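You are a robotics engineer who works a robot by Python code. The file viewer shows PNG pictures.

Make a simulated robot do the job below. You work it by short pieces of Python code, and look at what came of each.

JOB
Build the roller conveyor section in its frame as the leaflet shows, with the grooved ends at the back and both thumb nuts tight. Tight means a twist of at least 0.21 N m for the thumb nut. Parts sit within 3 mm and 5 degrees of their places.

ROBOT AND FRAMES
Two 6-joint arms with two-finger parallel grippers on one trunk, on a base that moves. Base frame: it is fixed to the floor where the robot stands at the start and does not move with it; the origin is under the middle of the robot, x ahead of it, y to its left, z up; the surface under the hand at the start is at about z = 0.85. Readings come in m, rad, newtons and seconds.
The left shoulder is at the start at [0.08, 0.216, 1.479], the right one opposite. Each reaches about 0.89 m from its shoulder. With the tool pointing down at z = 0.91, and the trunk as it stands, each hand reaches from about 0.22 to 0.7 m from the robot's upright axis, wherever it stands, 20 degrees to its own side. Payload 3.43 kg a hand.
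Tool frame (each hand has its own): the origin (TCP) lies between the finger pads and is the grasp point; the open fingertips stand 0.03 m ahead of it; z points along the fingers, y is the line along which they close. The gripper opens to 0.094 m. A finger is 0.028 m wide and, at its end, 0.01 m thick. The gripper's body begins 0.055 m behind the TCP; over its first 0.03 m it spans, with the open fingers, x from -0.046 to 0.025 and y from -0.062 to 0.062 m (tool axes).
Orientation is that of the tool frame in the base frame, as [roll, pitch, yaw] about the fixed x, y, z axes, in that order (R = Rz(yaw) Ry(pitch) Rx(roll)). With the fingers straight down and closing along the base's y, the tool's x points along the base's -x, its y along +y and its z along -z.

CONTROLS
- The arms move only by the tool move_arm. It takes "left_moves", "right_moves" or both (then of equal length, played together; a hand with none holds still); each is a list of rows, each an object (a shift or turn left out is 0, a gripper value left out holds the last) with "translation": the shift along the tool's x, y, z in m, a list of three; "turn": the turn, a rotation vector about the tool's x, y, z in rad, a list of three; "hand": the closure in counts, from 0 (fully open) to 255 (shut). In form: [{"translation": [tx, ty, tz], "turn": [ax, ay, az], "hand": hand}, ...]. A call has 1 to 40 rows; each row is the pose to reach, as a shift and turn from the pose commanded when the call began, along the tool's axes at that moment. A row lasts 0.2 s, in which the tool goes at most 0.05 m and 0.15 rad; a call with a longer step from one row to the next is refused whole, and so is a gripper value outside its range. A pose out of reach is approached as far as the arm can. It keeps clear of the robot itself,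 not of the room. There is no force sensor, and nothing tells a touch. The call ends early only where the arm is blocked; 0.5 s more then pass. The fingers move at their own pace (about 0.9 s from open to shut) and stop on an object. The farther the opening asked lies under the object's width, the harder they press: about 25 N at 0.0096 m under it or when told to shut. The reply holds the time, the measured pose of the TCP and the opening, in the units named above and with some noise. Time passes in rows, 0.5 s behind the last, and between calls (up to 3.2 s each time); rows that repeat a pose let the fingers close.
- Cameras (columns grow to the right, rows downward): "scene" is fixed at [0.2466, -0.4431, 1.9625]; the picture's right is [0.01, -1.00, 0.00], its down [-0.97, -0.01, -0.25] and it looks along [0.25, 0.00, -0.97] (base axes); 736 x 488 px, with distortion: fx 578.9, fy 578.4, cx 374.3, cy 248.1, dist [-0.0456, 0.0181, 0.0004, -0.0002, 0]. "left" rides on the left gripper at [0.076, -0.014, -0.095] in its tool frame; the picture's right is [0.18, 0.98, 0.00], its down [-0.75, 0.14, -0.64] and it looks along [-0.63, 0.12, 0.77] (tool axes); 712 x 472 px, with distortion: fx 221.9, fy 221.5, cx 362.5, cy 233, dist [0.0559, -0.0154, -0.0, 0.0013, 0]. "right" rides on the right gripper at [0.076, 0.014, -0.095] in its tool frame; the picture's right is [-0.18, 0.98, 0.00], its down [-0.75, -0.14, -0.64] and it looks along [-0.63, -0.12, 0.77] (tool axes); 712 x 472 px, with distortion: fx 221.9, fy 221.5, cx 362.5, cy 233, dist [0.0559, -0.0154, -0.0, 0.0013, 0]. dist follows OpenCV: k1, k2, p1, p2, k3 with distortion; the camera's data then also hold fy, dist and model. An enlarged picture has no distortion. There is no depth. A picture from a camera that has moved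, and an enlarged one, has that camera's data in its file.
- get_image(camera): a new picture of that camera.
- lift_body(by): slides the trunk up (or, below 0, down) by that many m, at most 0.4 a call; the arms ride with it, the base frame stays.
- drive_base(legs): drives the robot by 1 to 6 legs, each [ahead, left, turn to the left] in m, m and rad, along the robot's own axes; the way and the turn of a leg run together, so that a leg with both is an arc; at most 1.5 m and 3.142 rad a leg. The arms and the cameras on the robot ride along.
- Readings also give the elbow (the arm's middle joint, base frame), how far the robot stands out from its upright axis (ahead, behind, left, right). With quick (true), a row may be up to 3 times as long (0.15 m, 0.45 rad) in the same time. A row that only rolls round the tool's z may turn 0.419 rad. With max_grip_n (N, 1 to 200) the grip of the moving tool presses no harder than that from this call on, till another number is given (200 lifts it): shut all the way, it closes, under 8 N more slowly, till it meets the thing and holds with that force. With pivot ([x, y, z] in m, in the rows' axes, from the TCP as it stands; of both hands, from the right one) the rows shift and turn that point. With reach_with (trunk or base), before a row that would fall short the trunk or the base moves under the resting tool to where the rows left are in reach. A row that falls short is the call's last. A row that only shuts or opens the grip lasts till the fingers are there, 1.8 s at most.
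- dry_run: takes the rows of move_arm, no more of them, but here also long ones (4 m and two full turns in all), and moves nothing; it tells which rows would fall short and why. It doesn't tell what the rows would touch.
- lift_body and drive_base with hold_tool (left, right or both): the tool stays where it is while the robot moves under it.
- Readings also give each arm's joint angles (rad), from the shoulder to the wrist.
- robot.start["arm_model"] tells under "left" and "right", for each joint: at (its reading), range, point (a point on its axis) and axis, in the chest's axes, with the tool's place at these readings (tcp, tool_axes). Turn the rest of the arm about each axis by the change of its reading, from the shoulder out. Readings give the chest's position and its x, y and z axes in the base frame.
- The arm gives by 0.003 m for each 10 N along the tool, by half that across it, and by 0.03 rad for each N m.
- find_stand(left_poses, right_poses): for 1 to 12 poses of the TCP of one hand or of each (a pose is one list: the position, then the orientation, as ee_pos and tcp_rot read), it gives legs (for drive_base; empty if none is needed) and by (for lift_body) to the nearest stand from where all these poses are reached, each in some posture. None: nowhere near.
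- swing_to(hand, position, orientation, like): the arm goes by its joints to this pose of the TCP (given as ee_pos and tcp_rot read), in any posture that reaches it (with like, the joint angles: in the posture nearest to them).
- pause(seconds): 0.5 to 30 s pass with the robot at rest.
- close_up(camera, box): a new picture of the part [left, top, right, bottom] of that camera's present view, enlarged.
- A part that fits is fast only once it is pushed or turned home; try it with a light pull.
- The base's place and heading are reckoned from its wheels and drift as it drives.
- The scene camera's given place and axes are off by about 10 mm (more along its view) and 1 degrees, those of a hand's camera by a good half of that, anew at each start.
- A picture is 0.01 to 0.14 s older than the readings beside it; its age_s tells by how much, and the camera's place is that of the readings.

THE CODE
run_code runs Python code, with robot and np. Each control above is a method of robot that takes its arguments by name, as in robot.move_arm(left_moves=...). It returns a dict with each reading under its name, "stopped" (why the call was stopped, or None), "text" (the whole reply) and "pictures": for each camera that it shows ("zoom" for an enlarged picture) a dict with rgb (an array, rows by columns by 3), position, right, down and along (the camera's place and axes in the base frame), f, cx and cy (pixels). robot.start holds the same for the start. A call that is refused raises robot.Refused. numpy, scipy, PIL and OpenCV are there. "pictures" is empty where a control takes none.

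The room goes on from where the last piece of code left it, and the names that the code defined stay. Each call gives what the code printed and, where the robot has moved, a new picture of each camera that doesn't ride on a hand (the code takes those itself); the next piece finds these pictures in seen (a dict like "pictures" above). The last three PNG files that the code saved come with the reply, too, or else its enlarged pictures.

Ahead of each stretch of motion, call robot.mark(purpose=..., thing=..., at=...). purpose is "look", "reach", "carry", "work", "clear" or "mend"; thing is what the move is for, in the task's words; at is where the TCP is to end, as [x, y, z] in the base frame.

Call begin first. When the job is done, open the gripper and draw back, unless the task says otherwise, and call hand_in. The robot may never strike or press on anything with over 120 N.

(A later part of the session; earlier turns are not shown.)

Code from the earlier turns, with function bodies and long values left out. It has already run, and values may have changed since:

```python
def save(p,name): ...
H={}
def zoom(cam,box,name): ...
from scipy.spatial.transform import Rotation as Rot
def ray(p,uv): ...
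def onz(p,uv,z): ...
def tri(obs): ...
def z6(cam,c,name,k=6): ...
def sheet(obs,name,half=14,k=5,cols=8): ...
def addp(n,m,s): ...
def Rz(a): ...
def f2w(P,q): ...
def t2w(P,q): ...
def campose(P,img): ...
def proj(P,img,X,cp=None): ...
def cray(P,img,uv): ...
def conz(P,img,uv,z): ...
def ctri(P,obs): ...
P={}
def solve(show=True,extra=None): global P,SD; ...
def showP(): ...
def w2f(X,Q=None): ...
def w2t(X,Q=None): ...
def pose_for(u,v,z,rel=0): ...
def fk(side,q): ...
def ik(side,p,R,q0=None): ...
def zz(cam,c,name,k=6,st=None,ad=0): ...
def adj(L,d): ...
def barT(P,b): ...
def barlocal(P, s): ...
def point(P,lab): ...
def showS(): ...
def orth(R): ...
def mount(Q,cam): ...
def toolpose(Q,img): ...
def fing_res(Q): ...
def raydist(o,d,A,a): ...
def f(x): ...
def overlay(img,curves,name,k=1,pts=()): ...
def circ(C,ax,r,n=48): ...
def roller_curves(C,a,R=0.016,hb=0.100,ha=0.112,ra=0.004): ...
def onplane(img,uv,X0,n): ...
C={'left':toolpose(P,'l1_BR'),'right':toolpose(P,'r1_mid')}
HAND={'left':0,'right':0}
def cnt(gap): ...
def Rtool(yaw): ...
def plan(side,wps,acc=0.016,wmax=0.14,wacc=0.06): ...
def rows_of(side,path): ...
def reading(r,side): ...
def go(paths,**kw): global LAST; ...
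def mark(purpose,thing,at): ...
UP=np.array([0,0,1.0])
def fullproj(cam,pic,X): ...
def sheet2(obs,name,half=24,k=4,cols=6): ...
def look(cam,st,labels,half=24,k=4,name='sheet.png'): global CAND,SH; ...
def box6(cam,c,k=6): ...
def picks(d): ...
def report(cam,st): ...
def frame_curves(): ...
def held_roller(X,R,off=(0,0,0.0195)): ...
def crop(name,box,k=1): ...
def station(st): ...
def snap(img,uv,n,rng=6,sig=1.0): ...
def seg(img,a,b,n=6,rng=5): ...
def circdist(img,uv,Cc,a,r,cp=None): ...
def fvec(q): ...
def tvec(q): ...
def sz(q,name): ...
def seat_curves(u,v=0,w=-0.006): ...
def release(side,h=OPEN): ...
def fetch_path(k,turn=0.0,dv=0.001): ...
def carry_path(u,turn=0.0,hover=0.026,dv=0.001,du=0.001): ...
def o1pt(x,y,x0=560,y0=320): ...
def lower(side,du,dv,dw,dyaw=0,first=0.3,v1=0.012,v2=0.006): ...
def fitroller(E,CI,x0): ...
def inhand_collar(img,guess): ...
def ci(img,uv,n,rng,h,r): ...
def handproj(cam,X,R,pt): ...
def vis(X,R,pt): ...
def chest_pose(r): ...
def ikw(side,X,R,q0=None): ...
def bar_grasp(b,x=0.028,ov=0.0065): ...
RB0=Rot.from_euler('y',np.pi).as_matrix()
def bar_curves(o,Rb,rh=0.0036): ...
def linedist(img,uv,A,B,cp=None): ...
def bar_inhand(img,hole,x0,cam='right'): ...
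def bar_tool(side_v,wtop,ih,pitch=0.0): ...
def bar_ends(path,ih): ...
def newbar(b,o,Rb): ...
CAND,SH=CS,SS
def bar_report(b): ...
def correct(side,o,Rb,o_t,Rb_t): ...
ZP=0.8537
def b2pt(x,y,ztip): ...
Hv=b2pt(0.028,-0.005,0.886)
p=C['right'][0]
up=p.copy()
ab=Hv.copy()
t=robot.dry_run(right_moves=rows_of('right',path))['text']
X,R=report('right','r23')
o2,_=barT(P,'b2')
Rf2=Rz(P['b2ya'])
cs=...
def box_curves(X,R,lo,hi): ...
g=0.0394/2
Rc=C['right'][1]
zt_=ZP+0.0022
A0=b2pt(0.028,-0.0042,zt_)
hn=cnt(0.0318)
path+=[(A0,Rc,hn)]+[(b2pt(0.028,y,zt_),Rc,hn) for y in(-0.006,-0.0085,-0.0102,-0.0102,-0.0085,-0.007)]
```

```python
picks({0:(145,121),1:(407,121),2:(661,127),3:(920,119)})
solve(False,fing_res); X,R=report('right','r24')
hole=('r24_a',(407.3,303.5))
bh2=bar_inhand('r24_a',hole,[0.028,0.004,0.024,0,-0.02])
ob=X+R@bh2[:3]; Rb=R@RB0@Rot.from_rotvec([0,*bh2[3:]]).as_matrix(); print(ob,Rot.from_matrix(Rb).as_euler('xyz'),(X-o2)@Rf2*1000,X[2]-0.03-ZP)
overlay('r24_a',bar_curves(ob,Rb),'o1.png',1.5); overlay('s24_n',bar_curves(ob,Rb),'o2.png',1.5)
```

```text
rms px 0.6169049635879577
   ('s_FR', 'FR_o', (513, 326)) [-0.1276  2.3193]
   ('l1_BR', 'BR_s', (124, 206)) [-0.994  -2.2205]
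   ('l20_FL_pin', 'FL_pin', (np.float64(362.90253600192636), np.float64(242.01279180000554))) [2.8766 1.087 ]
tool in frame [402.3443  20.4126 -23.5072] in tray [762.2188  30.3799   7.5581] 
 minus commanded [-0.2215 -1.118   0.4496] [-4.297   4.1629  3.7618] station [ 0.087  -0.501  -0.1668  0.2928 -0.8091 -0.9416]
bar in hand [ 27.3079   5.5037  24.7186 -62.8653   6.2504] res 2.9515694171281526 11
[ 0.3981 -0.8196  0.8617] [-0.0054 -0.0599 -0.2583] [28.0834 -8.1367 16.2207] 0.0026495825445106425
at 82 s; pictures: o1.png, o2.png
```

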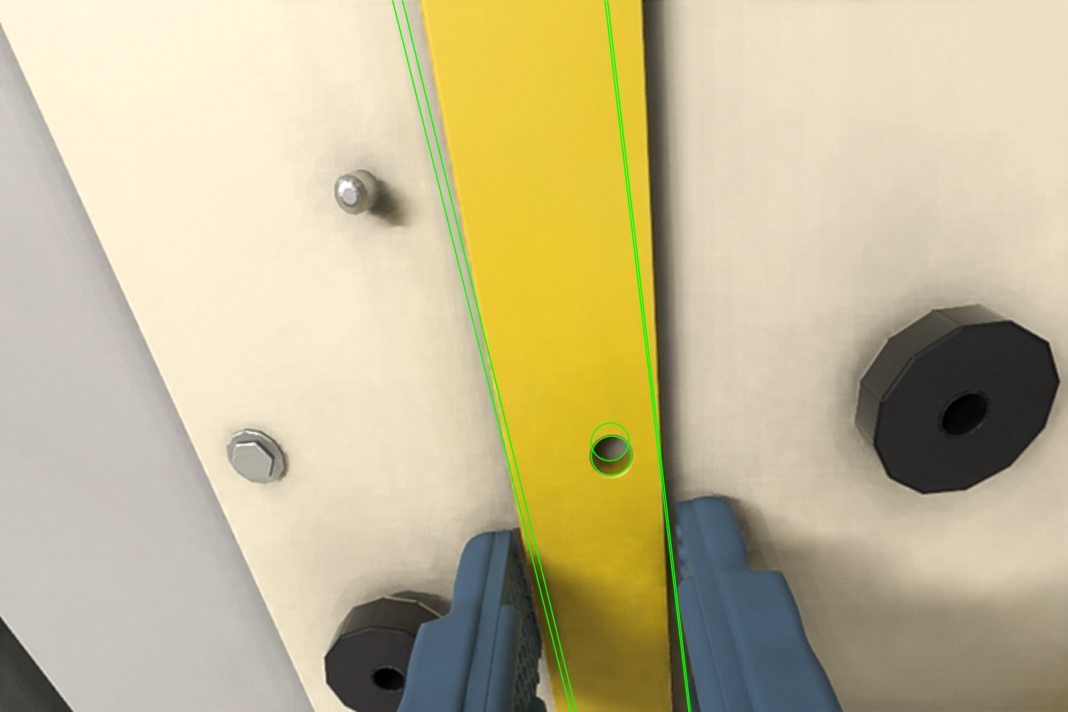

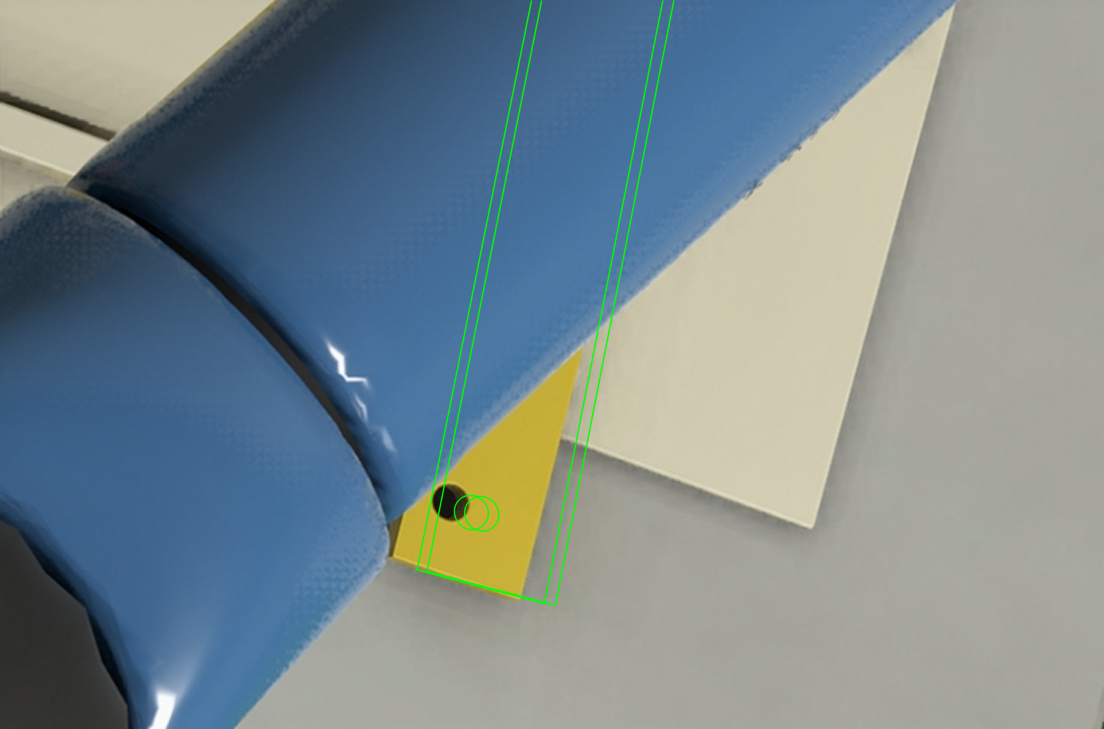

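```python
bh2=bar_inhand('r24_a',hole,[0.0275,0.0055,0.024,0,-0.06])
ob=X+R@bh2[:3]; Rb=R@RB0@Rot.from_rotvec([0,*bh2[3:]]).as_matrix(); print(ob,Rot.from_matrix(Rb).as_euler('xyz'))
overlay('r24_a',bar_curves(ob,Rb),'o1.png',1.5); overlay('s24_n',bar_curves(ob,Rb),'o2.png',1.5)
```

```text
bar in hand [ 27.5724   5.6236  24.0895  10.0095 -59.0475] res 0.17075552972645403 20
[ 0.3979 -0.8194  0.8623] [-0.0057  0.0126 -0.324 ]
at 82 s; pictures: o1.png, o2.png
```

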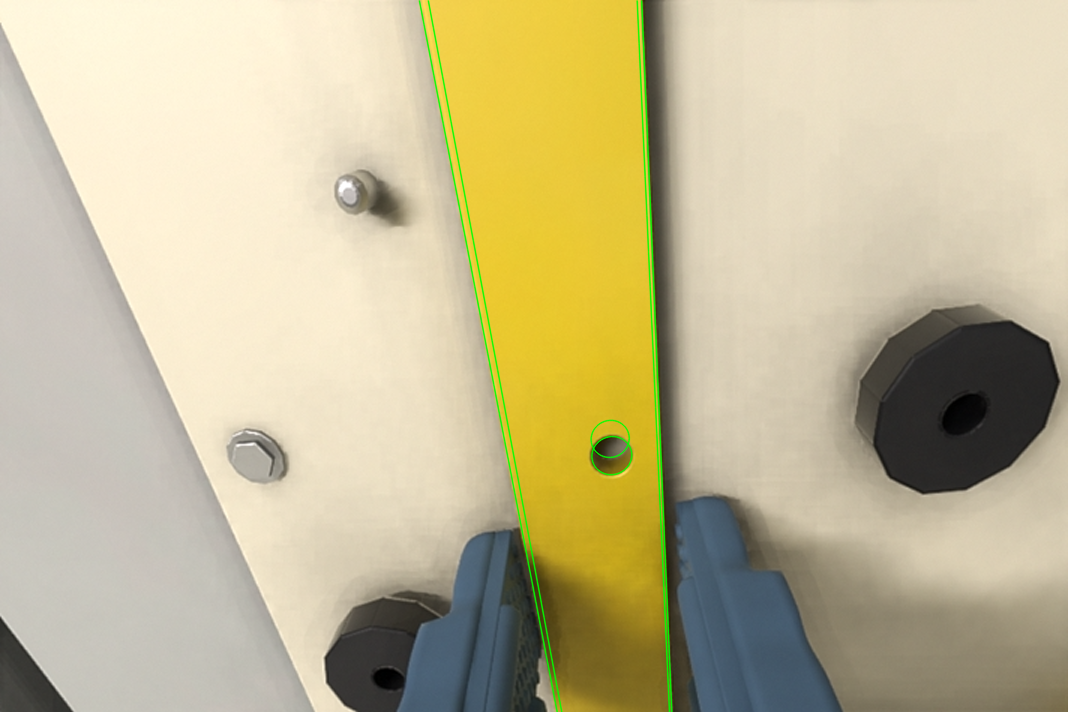

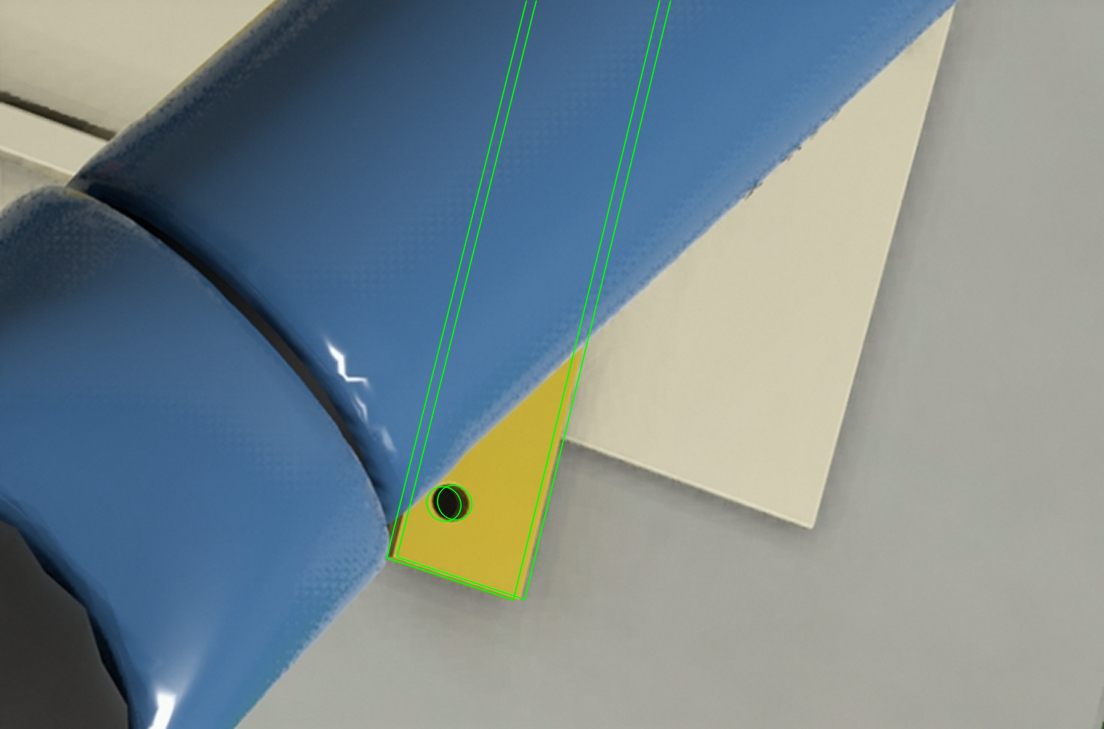

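```python
p,Rc=C['right']; p1=p+Rc@np.array([-0.0003,-0.0009,0.0002]); R1=Rz(-0.056)@Rc
mark('reach','second bar',p1)
r=go({'right':[(p1,R1,HAND['right']),(p1,R1,255)]})
station('r25'); zz('right',(350,130),'r25_a',2.0,'r25',1); zz('right',(373,166),'r25_h',6,'r25',1)
```

```text
right rows 2 t 83.0 stopped None pos [ 0.4227 -0.8324  0.8862] err mm [-0.7072 -0.5851  0.5   ] rot mrad [-3.725   3.3491  6.026 ] gap 0.0275 q [0.527, 0.312, 0.0, 1.204, -0.007, -1.517, -0.562] chest z 1.479
at 83 s; pictures: scene, r25_a.png, r25_h.png
```

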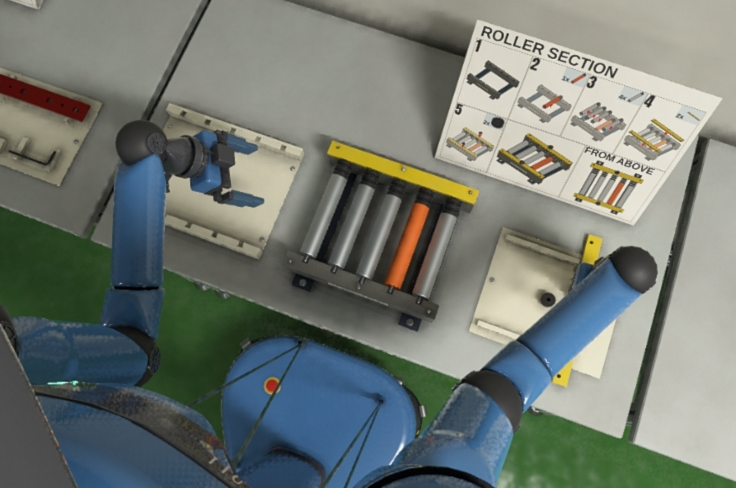

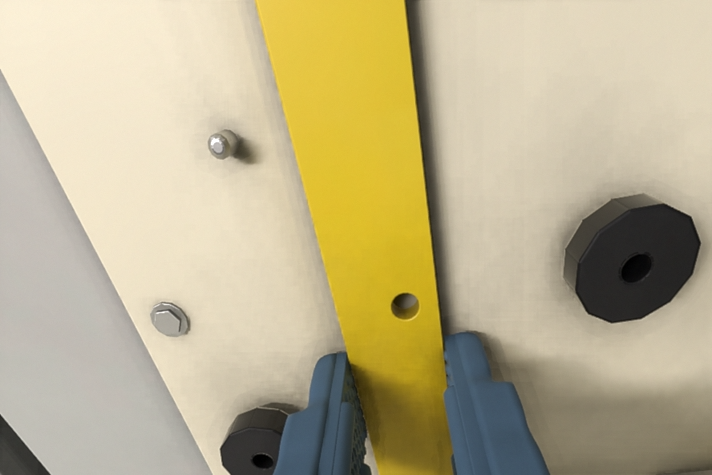

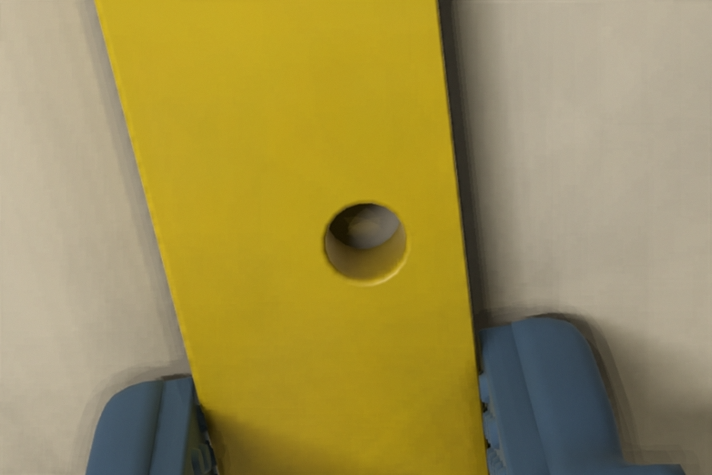

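```python
bh2=bar_inhand('r25_a',('r25_h',(365.5,244)),[0.0275,0.005,0.024,0,0])
Th,RT=bar_tool(-1,0.0316,bh2,pitch=-0.004)
p=C['right'][0]; up=p.copy(); up[2]=P['fz']+0.072; ab=Th.copy(); ab[2]=P['fz']+0.072
path=plan('right',[dict(p=up,r=0.04,rin=0.035,rout=0.03,v=0.03),dict(p=ab,r=0.03,rout=0.012,R=RT),dict(p=Th,v=0.012)])
print(bar_ends(path,bh2))
t=robot.dry_run(right_moves=rows_of('right',path))['text']; print(t)
if t.startswith('every row'):
    mark('carry','second bar',Th-UP*0.024)
    r=go({'right':path})
    newbar('b5',f2w(P,(0,-P['pv'],0.0316)),Rz(P['fa']+np.pi/2))
    look('scene','s26',['b5_hN','b5_NL','b5_NR','b5_hF','b5_FL','b5_FR'],name='sheet_s.png'); CS,SS=CAND,SH
    look('left','l26',['b5_hF','b5_FL','b5_FR','b5_FLb','b5_FRb','b5_hM','b5_hN','b5_NL','b5_NLb','BL_pin','BL_ib','B_stud','FL_o','FL_ib','FL_i','FL_s','tBR_i','tBR_o'],half=48,k=2)
    zz('left',(180,165),'l26_F',3.5,'l26',1)
```

```text
bar in hand [26.938   4.928  23.6775  9.5175  2.1693] res 0.020429182836778637 20
[[ 0.4028 -0.1564 -0.0475  0.3932  0.1435 -0.0475]
 [ 0.4028 -0.1564 -0.0238  0.3932  0.1435 -0.0238]
 [ 0.4028 -0.1564  0.006   0.3932  0.1434  0.006 ]
 [ 0.3942 -0.1592  0.0336  0.3846  0.1407  0.0336]
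 [ 0.3931 -0.1639  0.0407  0.3563  0.1339  0.0406]
 [ 0.3803 -0.1715  0.0408  0.3063  0.1193  0.0407]
 [ 0.365  -0.1769  0.0409  0.2514  0.1008  0.0406]
 [ 0.3485 -0.179   0.0409  0.1974  0.0802  0.0406]
 [ 0.3304 -0.1782  0.041   0.1447  0.0575  0.0405]
 [ 0.3102 -0.1746  0.0411  0.0936  0.0331  0.0405]
 [ 0.2876 -0.1685  0.0411  0.0443  0.007   0.0404]
 [ 0.2623 -0.1604  0.0412 -0.0031 -0.0203  0.0404]
 [ 0.2339 -0.1505  0.0413 -0.0482 -0.0487  0.0403]
 [ 0.2031 -0.1397  0.0413 -0.0903 -0.0772  0.0403]
 [ 0.1773 -0.1308  0.0414 -0.121  -0.0993  0.0403]
 [ 0.168  -0.1194  0.0409 -0.132  -0.1132  0.0397]
 [ 0.159  -0.119   0.0391 -0.141  -0.1183  0.0379]
 [ 0.1504 -0.1217  0.032  -0.1496 -0.1211  0.0308]
 [ 0.15   -0.1219  0.0246 -0.15   -0.1212  0.0234]]
every row is in reach
right rows 19 t 87.3 stopped None pos [ 0.4432 -0.3831  0.9622] err mm [-1.4312 -1.2819 -2.8264] rot mrad [-0.2067 -0.5508 -0.5414] gap 0.0274 q [-0.644, -0.068, 0.0, 1.923, -0.003, -1.859, -0.923] chest z 1.479
camera-reading tool minus commanded [-0.5767 -1.0078 -3.072 ] [ 1.6869 -2.5873 -3.7383]
at 87 s; pictures: scene, sheet_s.png, sheet.png, l26_F.png
```

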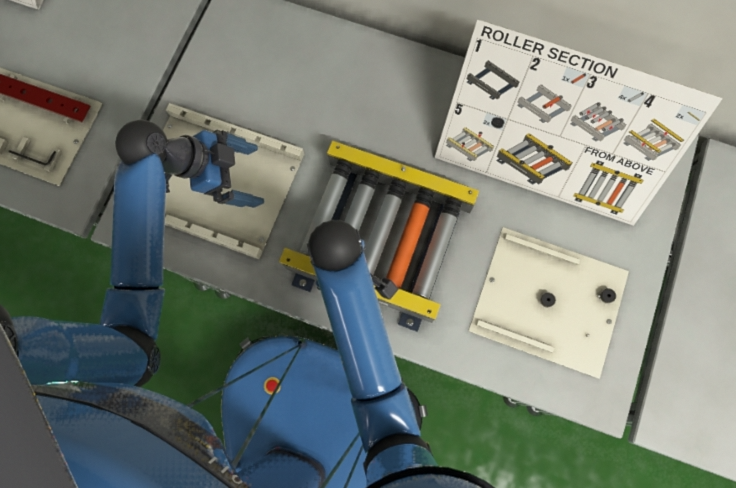

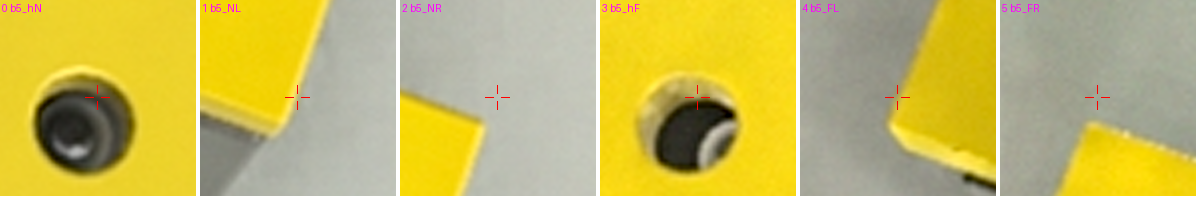

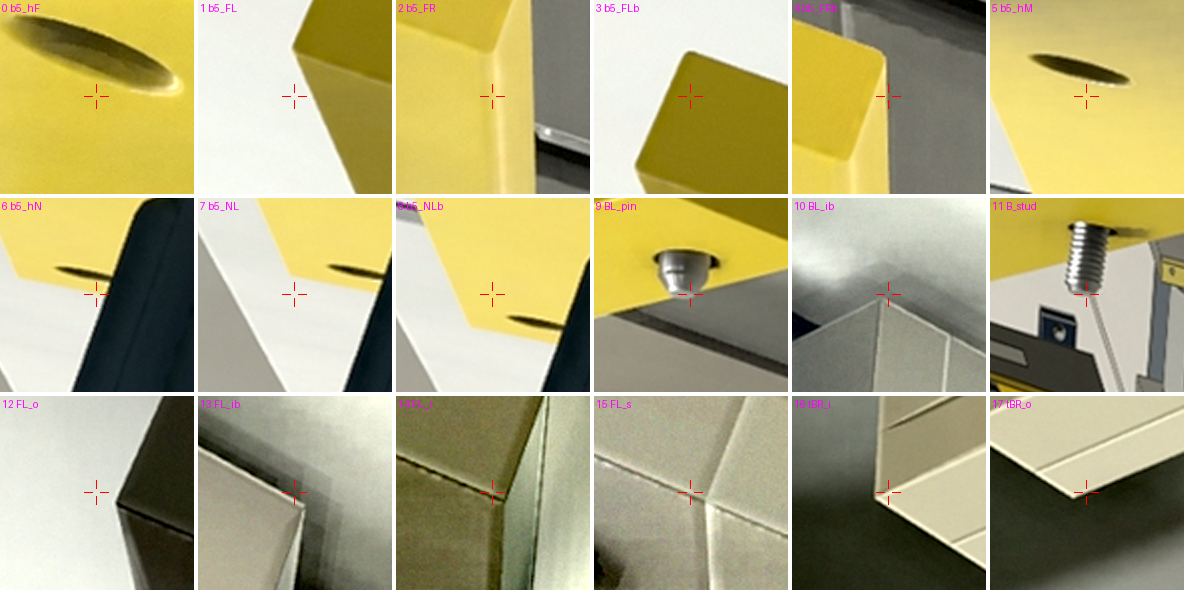

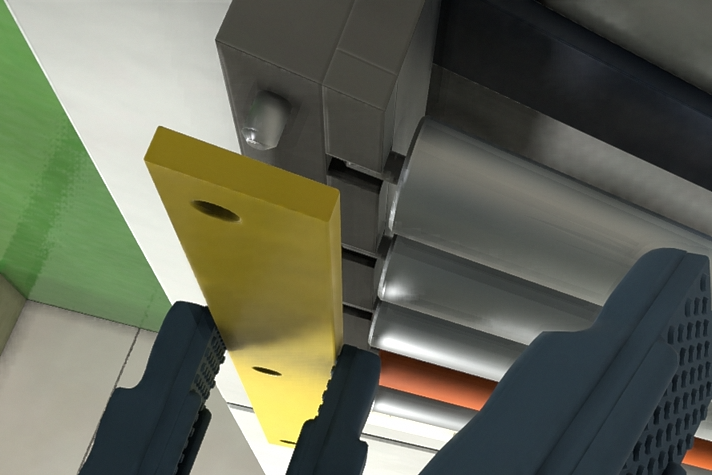

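```python
picks({0:(92,55),1:(292,49),2:(492,55),3:(690,49),4:(885,52),5:(1081,70),7:(290,275),9:(684,296),10:(881,299),11:(1083,294),12:(116,503),13:(306,506),14:(504,500),15:(705,502),16:(875,497),17:(1074,499)})
CAND,SH=CS,SS
picks({0:(84,122),1:(285,123),2:(486,123),3:(688,123),4:(888,123),5:(1089,122)})
solve(False,fing_res); bar_report('b5')
station('r26'); zz('right',(373,166),'r26_h',6,'r26',1)
```

```text
rms px 0.6130064598825393
   ('s_FR', 'FR_o', (513, 326)) [-0.1079  2.4828]
   ('l1_BR', 'BR_s', (124, 206)) [-1.0443 -2.3104]
   ('l20_FL_pin', 'FL_pin', (np.float64(362.90253600192636), np.float64(242.01279180000554))) [2.909  1.0586]
hN [ 134.5722 -123.2147   29.4747]
hM [  -0.3707 -123.1403   29.3755]
hF [-135.3135 -123.0659   29.2763]
roll pitch yaw 3.387171683980206 0.7349715991938371 -0.5514619424822342 sd [np.float64(0.31), np.float64(0.31), np.float64(0.7), np.float64(4.04), np.float64(1.43), np.float64(0.89)]
at 87 s; pictures: r26_h.png
```

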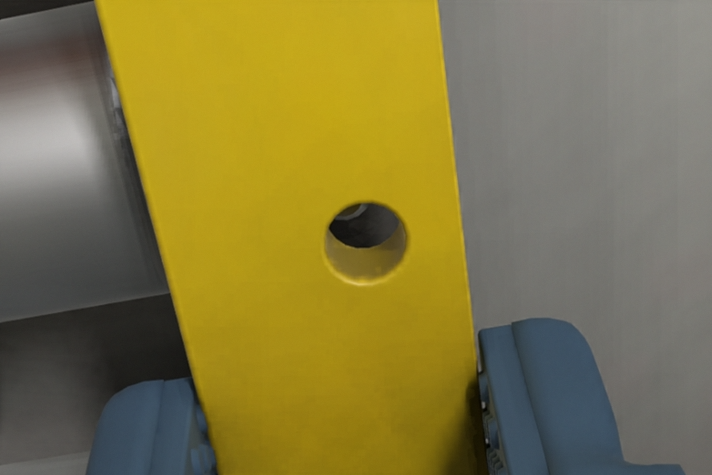

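```python
p,Rc=C['right']
path=plan('right',[dict(p=p+fvec((0.0003,0.0016,-0.0012)),v=0.003,r=0.0005),dict(p=p+fvec((0.0003,0.0016,-0.0068)),v=0.004)])
mark('carry','second bar',path[-1][0]-UP*0.012)
r=go({'right':path})
newbar('b6',f2w(P,(0,-P['pv'],0.0226)),Rz(P['fa']+np.pi/2))
look('scene','s27',['b6_hN','b6_NL','b6_NR','b6_hF','b6_FL','b6_FR'],name='sheet_s.png')
zz('left',(180,165),'l27_F',3.5,'l26',1); zz('right',(373,166),'r27_h',6,'r26',1)
```

```text
right rows 3 t 88.2 stopped None pos [ 0.444  -0.3831  0.9579] err mm [-2.0259 -0.4424 -0.3264] rot mrad [-0.2067 -0.5508 -0.5414] gap 0.0274 q [-0.639, -0.07, 0.0, 1.908, -0.003, -1.84, -0.929] chest z 1.479
at 88 s; pictures: scene, sheet_s.png, l27_F.png, r27_h.png
```

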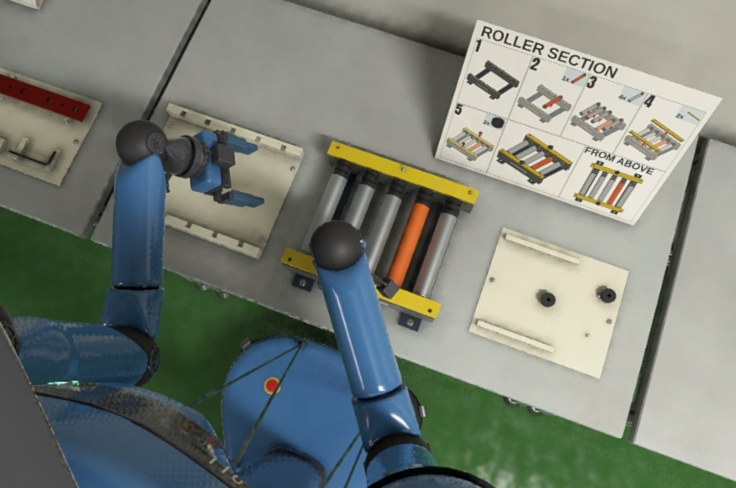

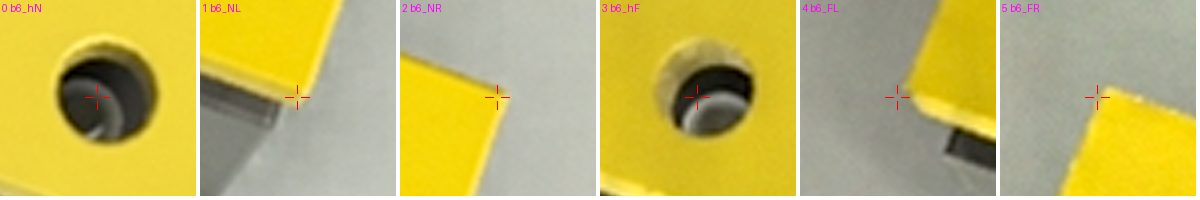

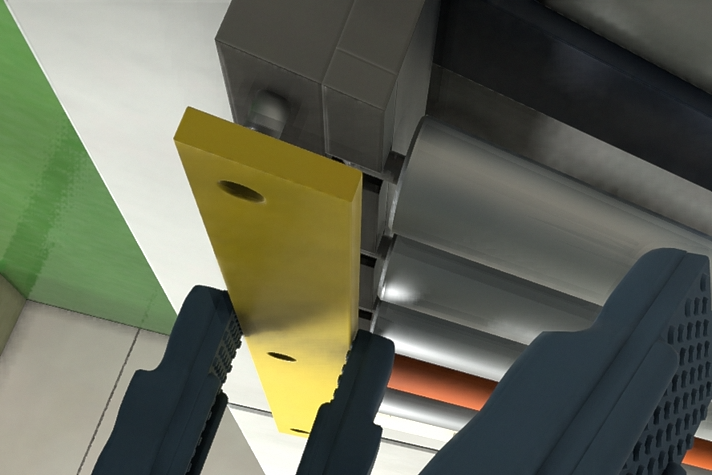

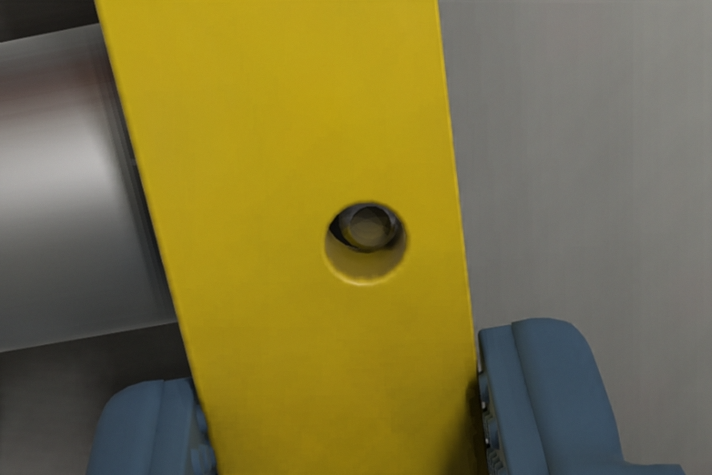

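```python
p,Rc=C['right']
path=plan('right',[dict(p=p+fvec((-0.0004,-0.0003,-0.0122)),v=0.005)])
mark('carry','second bar',path[-1][0])
r=go({'right':path})
zz('left',(180,165),'l28_F',3.5,'l26',1); zz('right',(360,170),'r28_h',4,'r26',1); sz((0.11,-0.12,0.01),'s28')
```

```text
right rows 3 t 89.0 stopped None pos [ 0.4461 -0.3839  0.945 ] err mm [ 0.2156 -1.722  -1.0264] rot mrad [-0.2067 -0.5508 -0.5414] gap 0.0274 q [-0.641, -0.075, 0.0, 1.873, -0.003, -1.799, -0.927] chest z 1.479
at 89 s; pictures: scene, l28_F.png, r28_h.png, s28.png
```

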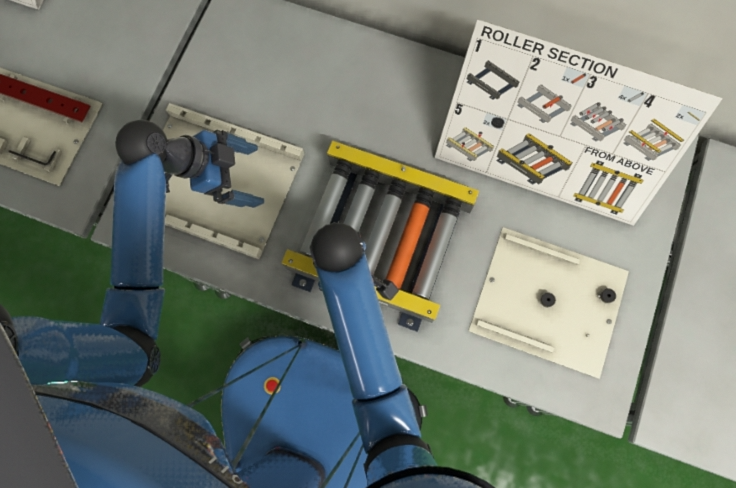

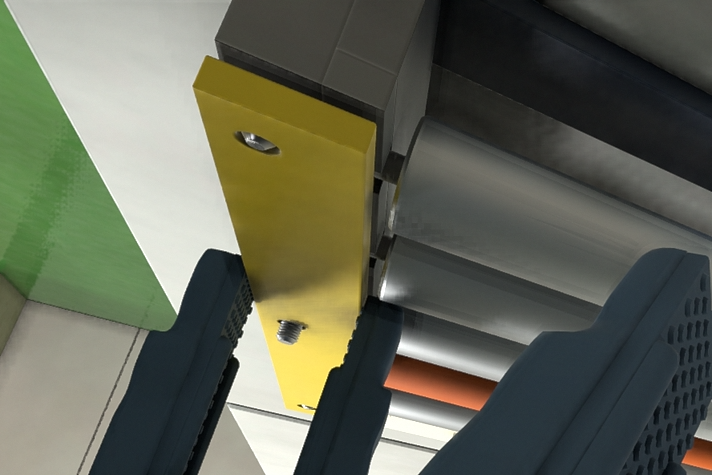

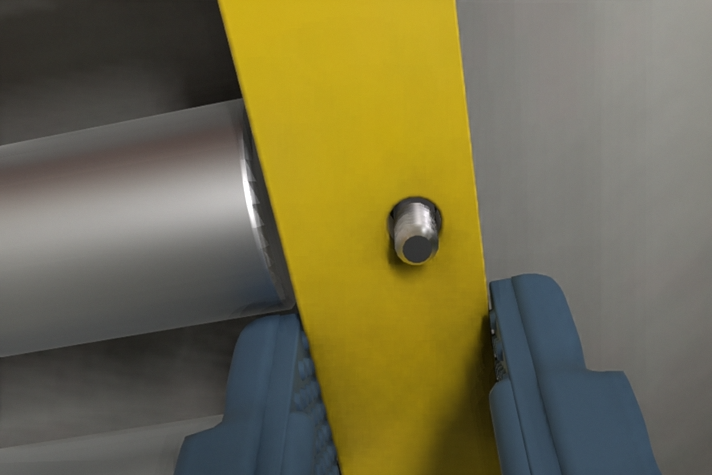

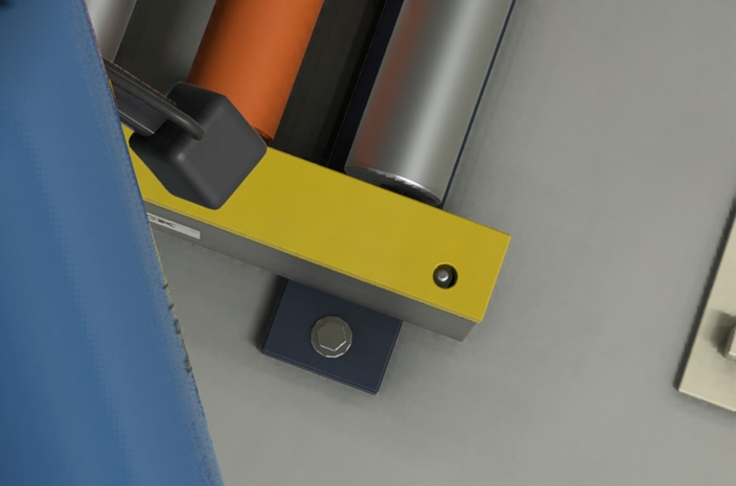

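```python
def nut_curves(top,ph,Rn=0.016,hh=0.012,H=0.017,rc=0.009,Rm=np.eye(3)):
    a=ph+np.arange(13)*np.pi/6; ring=np.stack([np.cos(a),np.sin(a),0*a],1)*Rn
    cs=[top+ring@Rm.T,top+(ring-[0,0,hh])@Rm.T,circ(top-Rm[:,2]*H,Rm[:,2],rc),circ(top,Rm[:,2],0.003)]
    return cs
V1=[('r19_a',(x/1.5,y/1.5)) for x,y in [(117,243),(147,211),(192,209),(240,233),(278,277),(294,326),(287,370),(259,395),(217,396),(172,376),(134,338),(115,289)]]
V2=[('r23_a',uv) for uv in [(52,200),(70,176),(103,165),(141,170),(53,233),(74,263),(107,280)]]
NUT={}
for n,V in[('Xn1',V1),('Xn2',V2)]:
    c=point(P,n); q=np.array([conz(P,i,uv,c[2])-c for i,uv in V]); ang=np.arctan2(q[:,1],q[:,0])
    ph=np.angle(np.exp(12j*ang).mean())/12; NUT[n]=ph; print(n,c,w2f(c),np.linalg.norm(q,axis=1)*1000,np.degrees(ph),np.abs(np.exp(12j*ang).mean()))
cs=nut_curves(point(P,'Xn1'),NUT['Xn1'],0.015)+nut_curves(point(P,'Xn2'),NUT['Xn2'],0.015)+[circ(point(P,'Xp2')-UP*z,UP,0.002) for z in(0,0.009)]
overlay('r_nuts',cs,'o1.png',1.5); overlay('r25_a',cs,'o2.png',1.5)
```

```text
Xn1 [ 0.4123 -0.7645  0.8713] [ 0.3428 -0.0133 -0.0388] [13.8174 13.9693 13.9059 13.8766 13.9357 14.0051 14.2583 14.2939 13.857  13.7422 13.8226 13.5573] -5.3953502321147395 0.974212190476421
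Xn2 [ 0.4196 -0.8813  0.8711] [ 0.4498  0.0343 -0.039 ] [13.7155 13.7408 13.6255 13.57   13.7602 13.9473 13.7229] 10.629207741132275 0.9652699100726085
at 89 s; pictures: o1.png, o2.png
```

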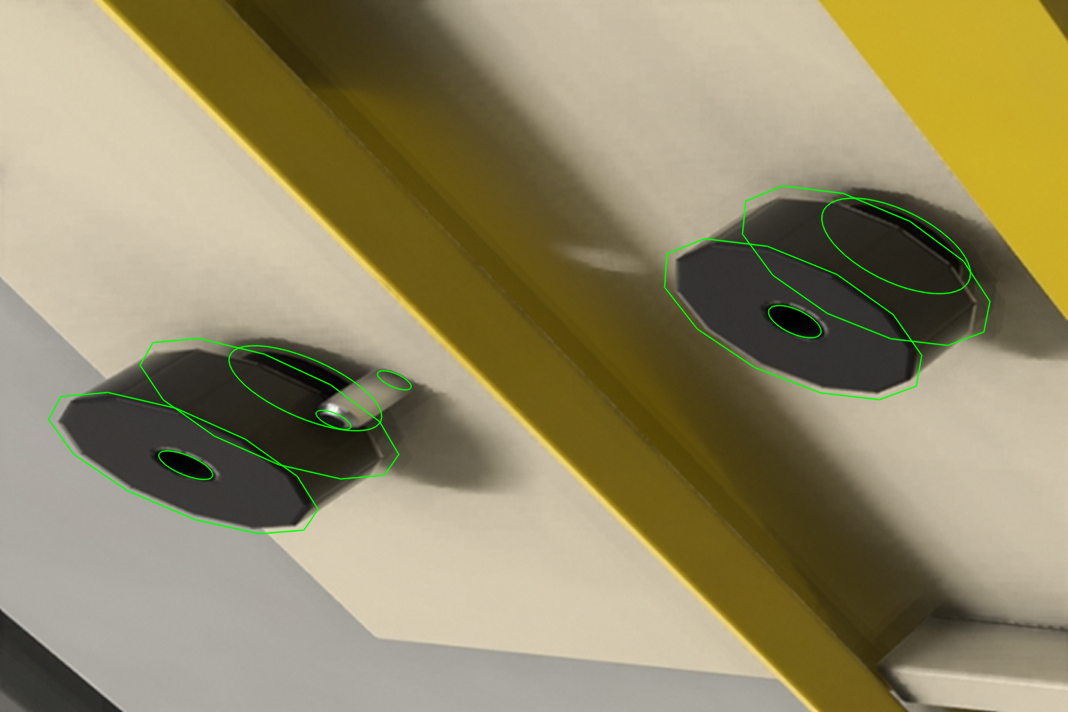

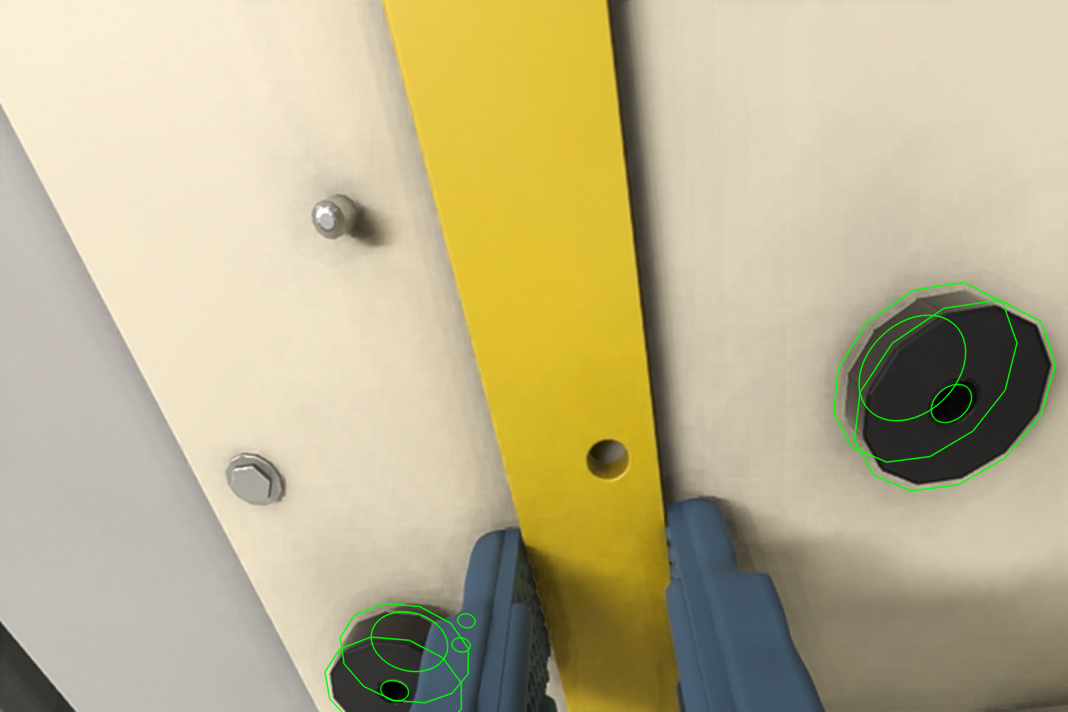

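```python
mark('clear','second bar',C['right'][0]+UP*0.035)
go({'right':release('right',cnt(0.0345))})
def nut_grasp(n,yaw_rel):
    psi0=NUT[n]+np.pi/12; k=np.round((P['fa']+yaw_rel-psi0)/(np.pi/6)); psi=psi0+k*np.pi/6
    return point(P,n)+UP*0.020,Rtool(psi)
GN,RN=nut_grasp('Xn1',np.radians(120))
p=C['right'][0]; up=p.copy(); up[2]=P['fz']+0.068; ab=GN.copy(); ab[2]=P['fz']+0.058
path=plan('right',[dict(p=up,r=0.04,rin=0.018,v=0.025),dict(p=ab,r=0.06,rout=0.04,R=RN,hand=cnt(0.04)),dict(p=GN+UP*0.022,v=0.025)])
print(np.array([w2f(p[0]) for p in path]))
t=robot.dry_run(right_moves=rows_of('right',path))['text']; print(t)
if t.startswith('every row'):
    mark('reach','first thumb nut',GN)
    r=go({'right':path})
    newbar('b7',f2w(P,(0,-P['pv'],0.0076)),Rz(P['fa']+np.pi/2))
    look('right','r29',['Xn1','Xp1','Xp2','Xn2','FR_ob','FR_ib','FR_pin','BR_ib','BR_pin','BR_i','FR_o','F_stud'],half=64,k=2)
    save(H['r29'],'right29.png'); zz('left',(180,165),'l29_F',3.5,'l26',1)
```

```text
right rows 1 t 89.8 stopped None pos [ 0.4462 -0.3839  0.9453] err mm [ 0.3156 -1.722  -0.7264] rot mrad [-0.2067 -0.5508 -0.5414] gap 0.0345 q [-0.641, -0.073, 0.0, 1.873, -0.003, -1.799, -0.927] chest z 1.479
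[[-0.0272 -0.1152  0.0429]
 [-0.0214 -0.1136  0.0611]
 [-0.0015 -0.1082  0.0667]
 [ 0.0297 -0.0995  0.0665]
 [ 0.0709 -0.0882  0.0653]
 [ 0.1124 -0.0768  0.0642]
 [ 0.1539 -0.0653  0.0631]
 [ 0.1954 -0.0539  0.062 ]
 [ 0.2368 -0.0425  0.0609]
 [ 0.2781 -0.0311  0.0597]
 [ 0.3087 -0.0227  0.0568]
 [ 0.328  -0.0174  0.0486]
 [ 0.3412 -0.0137  0.0302]
 [ 0.3428 -0.0133  0.0102]
 [ 0.3428 -0.0133  0.0032]]
every row is in reach
right rows 15 t 93.3 stopped None pos [ 0.4129 -0.7662  0.915 ] err mm [ 0.6295 -1.6892  1.7486] rot mrad [-0.9418  5.5128  3.1636] gap 0.0396 q [0.443, 0.14, 0.0, 1.532, -0.005, -1.674, -2.541] chest z 1.479
camera-reading tool minus commanded [-0.179  -2.0097  1.4692] [-0.9914  3.5024  3.8712]
at 93 s; pictures: scene, sheet.png, right29.png, l29_F.png
```

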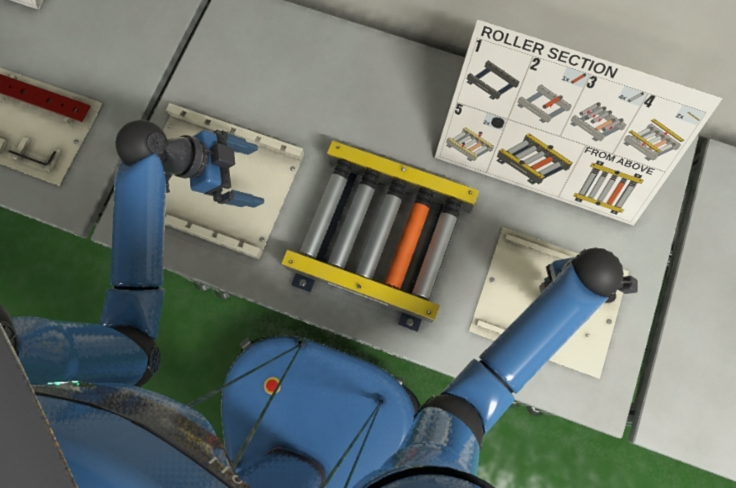

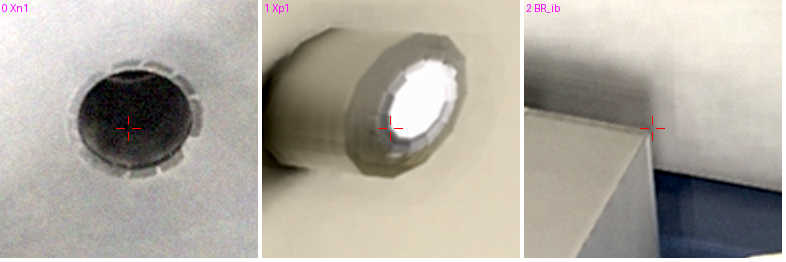

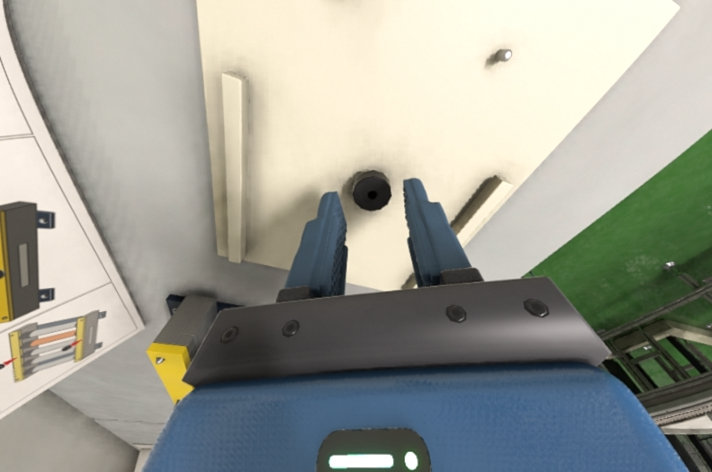

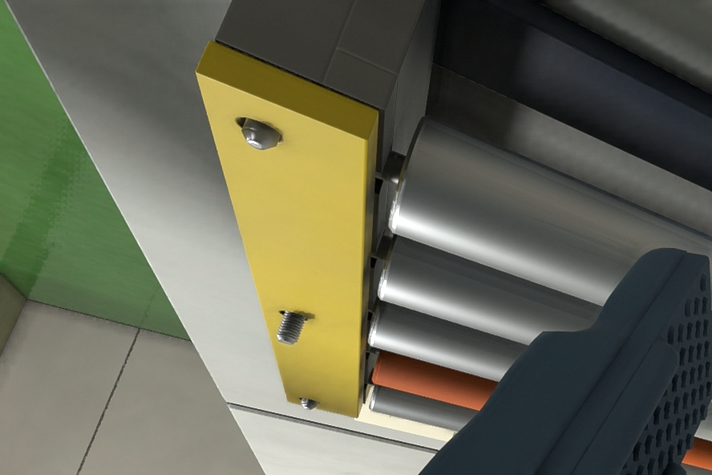

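```python
picks({0:(135,120),1:(419,100),2:(651,134)})
CAND=[]
for l in ['BR_pin','BR_ob']:
    uv=fullproj('right',H['r29'],point(P,l)); n='r29_'+l; zz('right',uv,n,6,'r29',1); CAND.append((n,l,tuple(proj(P,n,point(P,l)))))
SH=sheet2(CAND,'sheet.png',32,3)
```

```text
at 93 s; pictures: r29_BR_pin.png, r29_BR_ob.png, sheet.png
```

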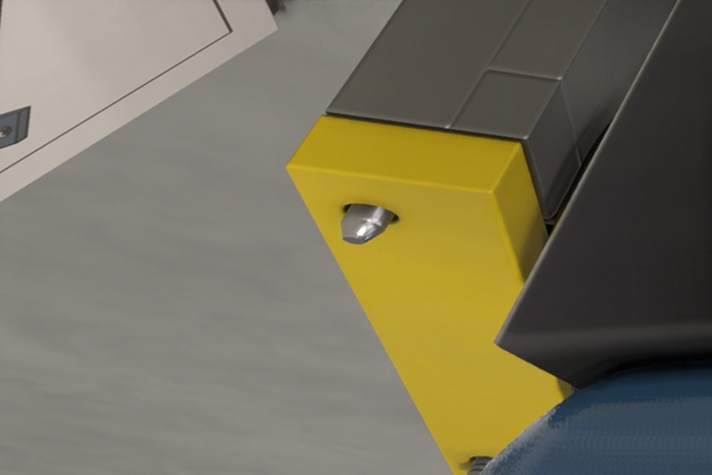

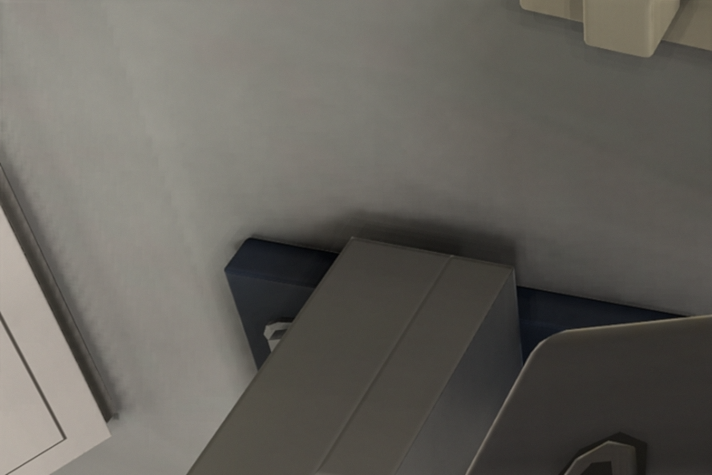

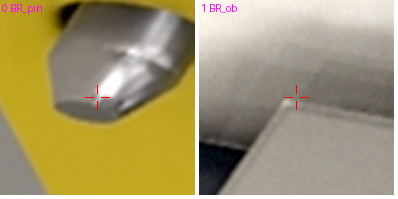

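```python
picks({0:(86,111),1:(285,99)})
solve(False,fing_res); X,R=report('right','r29'); showP()
GN,RN=nut_grasp('Xn1',np.radians(120)); print('nut in tool',(point(P,'Xn1')-X)@R*1000)
p,Rc=C['right']; d=GN-X; tgt_=p+d
path=plan('right',[dict(p=tgt_+UP*0.012,r=0.003,v=0.01),dict(p=tgt_,v=0.008)])
mark('reach','first thumb nut',GN)
r=go({'right':path+[(tgt_,Rc,255)]})
station('r30'); zz('right',(372,212),'r30_n',6,'r30',1)
X,R=toolpose(P,'r30_n')
def held_nut(X,R,off=(0,0,0.02),ph=np.pi/12): return nut_curves(X+R@np.array(off),ph,0.014,0.0115,0.017,0.009,R@RB0)
overlay('r30_n',held_nut(X,R),'o1.png',1.5)
```

```text
rms px 0.6142641958245114
   ('s_FR', 'FR_o', (513, 326)) [-0.122   2.4992]
   ('l1_BR', 'BR_s', (124, 206)) [-1.0552 -2.3119]
   ('l20_FL_pin', 'FL_pin', (np.float64(362.90253600192636), np.float64(242.01279180000554))) [2.9772 1.0911]
tool in frame [343.8489 -12.6666   3.8387] in tray [703.615   -2.7003  34.8763] 
 minus commanded [ 0.2695 -1.2302  0.658 ] [-0.9019  3.771   3.3659] station [ 0.4462  0.7763 -0.8134  0.088   0.2685 -0.5056]
scene_p0=-2.3(1.1), scene_r0=-9.7(1.0), scene_p1=-0.8(1.3), scene_r1=-6.7(0.8), scene_p2=2.0(0.9), scene_r2=7.9(1.1), left_p0=2.1(0.1), left_r0=-3.2(0.7), left_p1=-1.7(0.4), left_r1=-2.7(0.7), left_p2=-0.8(0.6), left_r2=-3.4(0.6), right_p0=-6.1(0.1), right_r0=3.0(0.7), right_p1=-1.0(0.4), right_r1=-2.8(0.8), right_p2=-0.8(0.6), right_r2=-4.9(0.7), fx=544.4(0.3), fy=-447.9(0.3), fz=910.1(0.7), fa=-356.4(0.7), L=149.8(0.1), vi=101.9(0.1), vs=112.9(0.1), vo=129.8(0.1), pu=135.0(0.1), pv=121.5(0.1), ph=12.0(0.1), sh=18.0(0.1), H=51.9(0.1), tx=660.6(0.4), ty=-107.3(0.4), tz=879.0(0.7), ta=-356.4(0.8), tL=149.9(0.1), tvi=102.0(0.1), tvs=112.8(0.1), tvo=118.9(0.1), dr0=-2.0(0.8), dr1=-3.1(0.7), dr2=-4.8(1.0), bL=149.7(0.1), bo=8.8(0.0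), bi=18.7(0.1), bt=7.7(0.1), bh=135.0(0.1), gw=13.7(0.1), gd=0.7(0.1), gz=28.9(0.6)
nut in tool [-1.1449 -0.1177 42.749 ]
right rows 5 t 95.0 stopped None pos [ 0.4122 -0.7665  0.8916] err mm [ 0.1695 -3.0985  1.098 ] rot mrad [-0.9418  5.5128  3.1636] gap 0.027 q [0.445, 0.141, 0.0, 1.459, -0.005, -1.604, -2.541] chest z 1.479
at 95 s; pictures: scene, r30_n.png, o1.png
```

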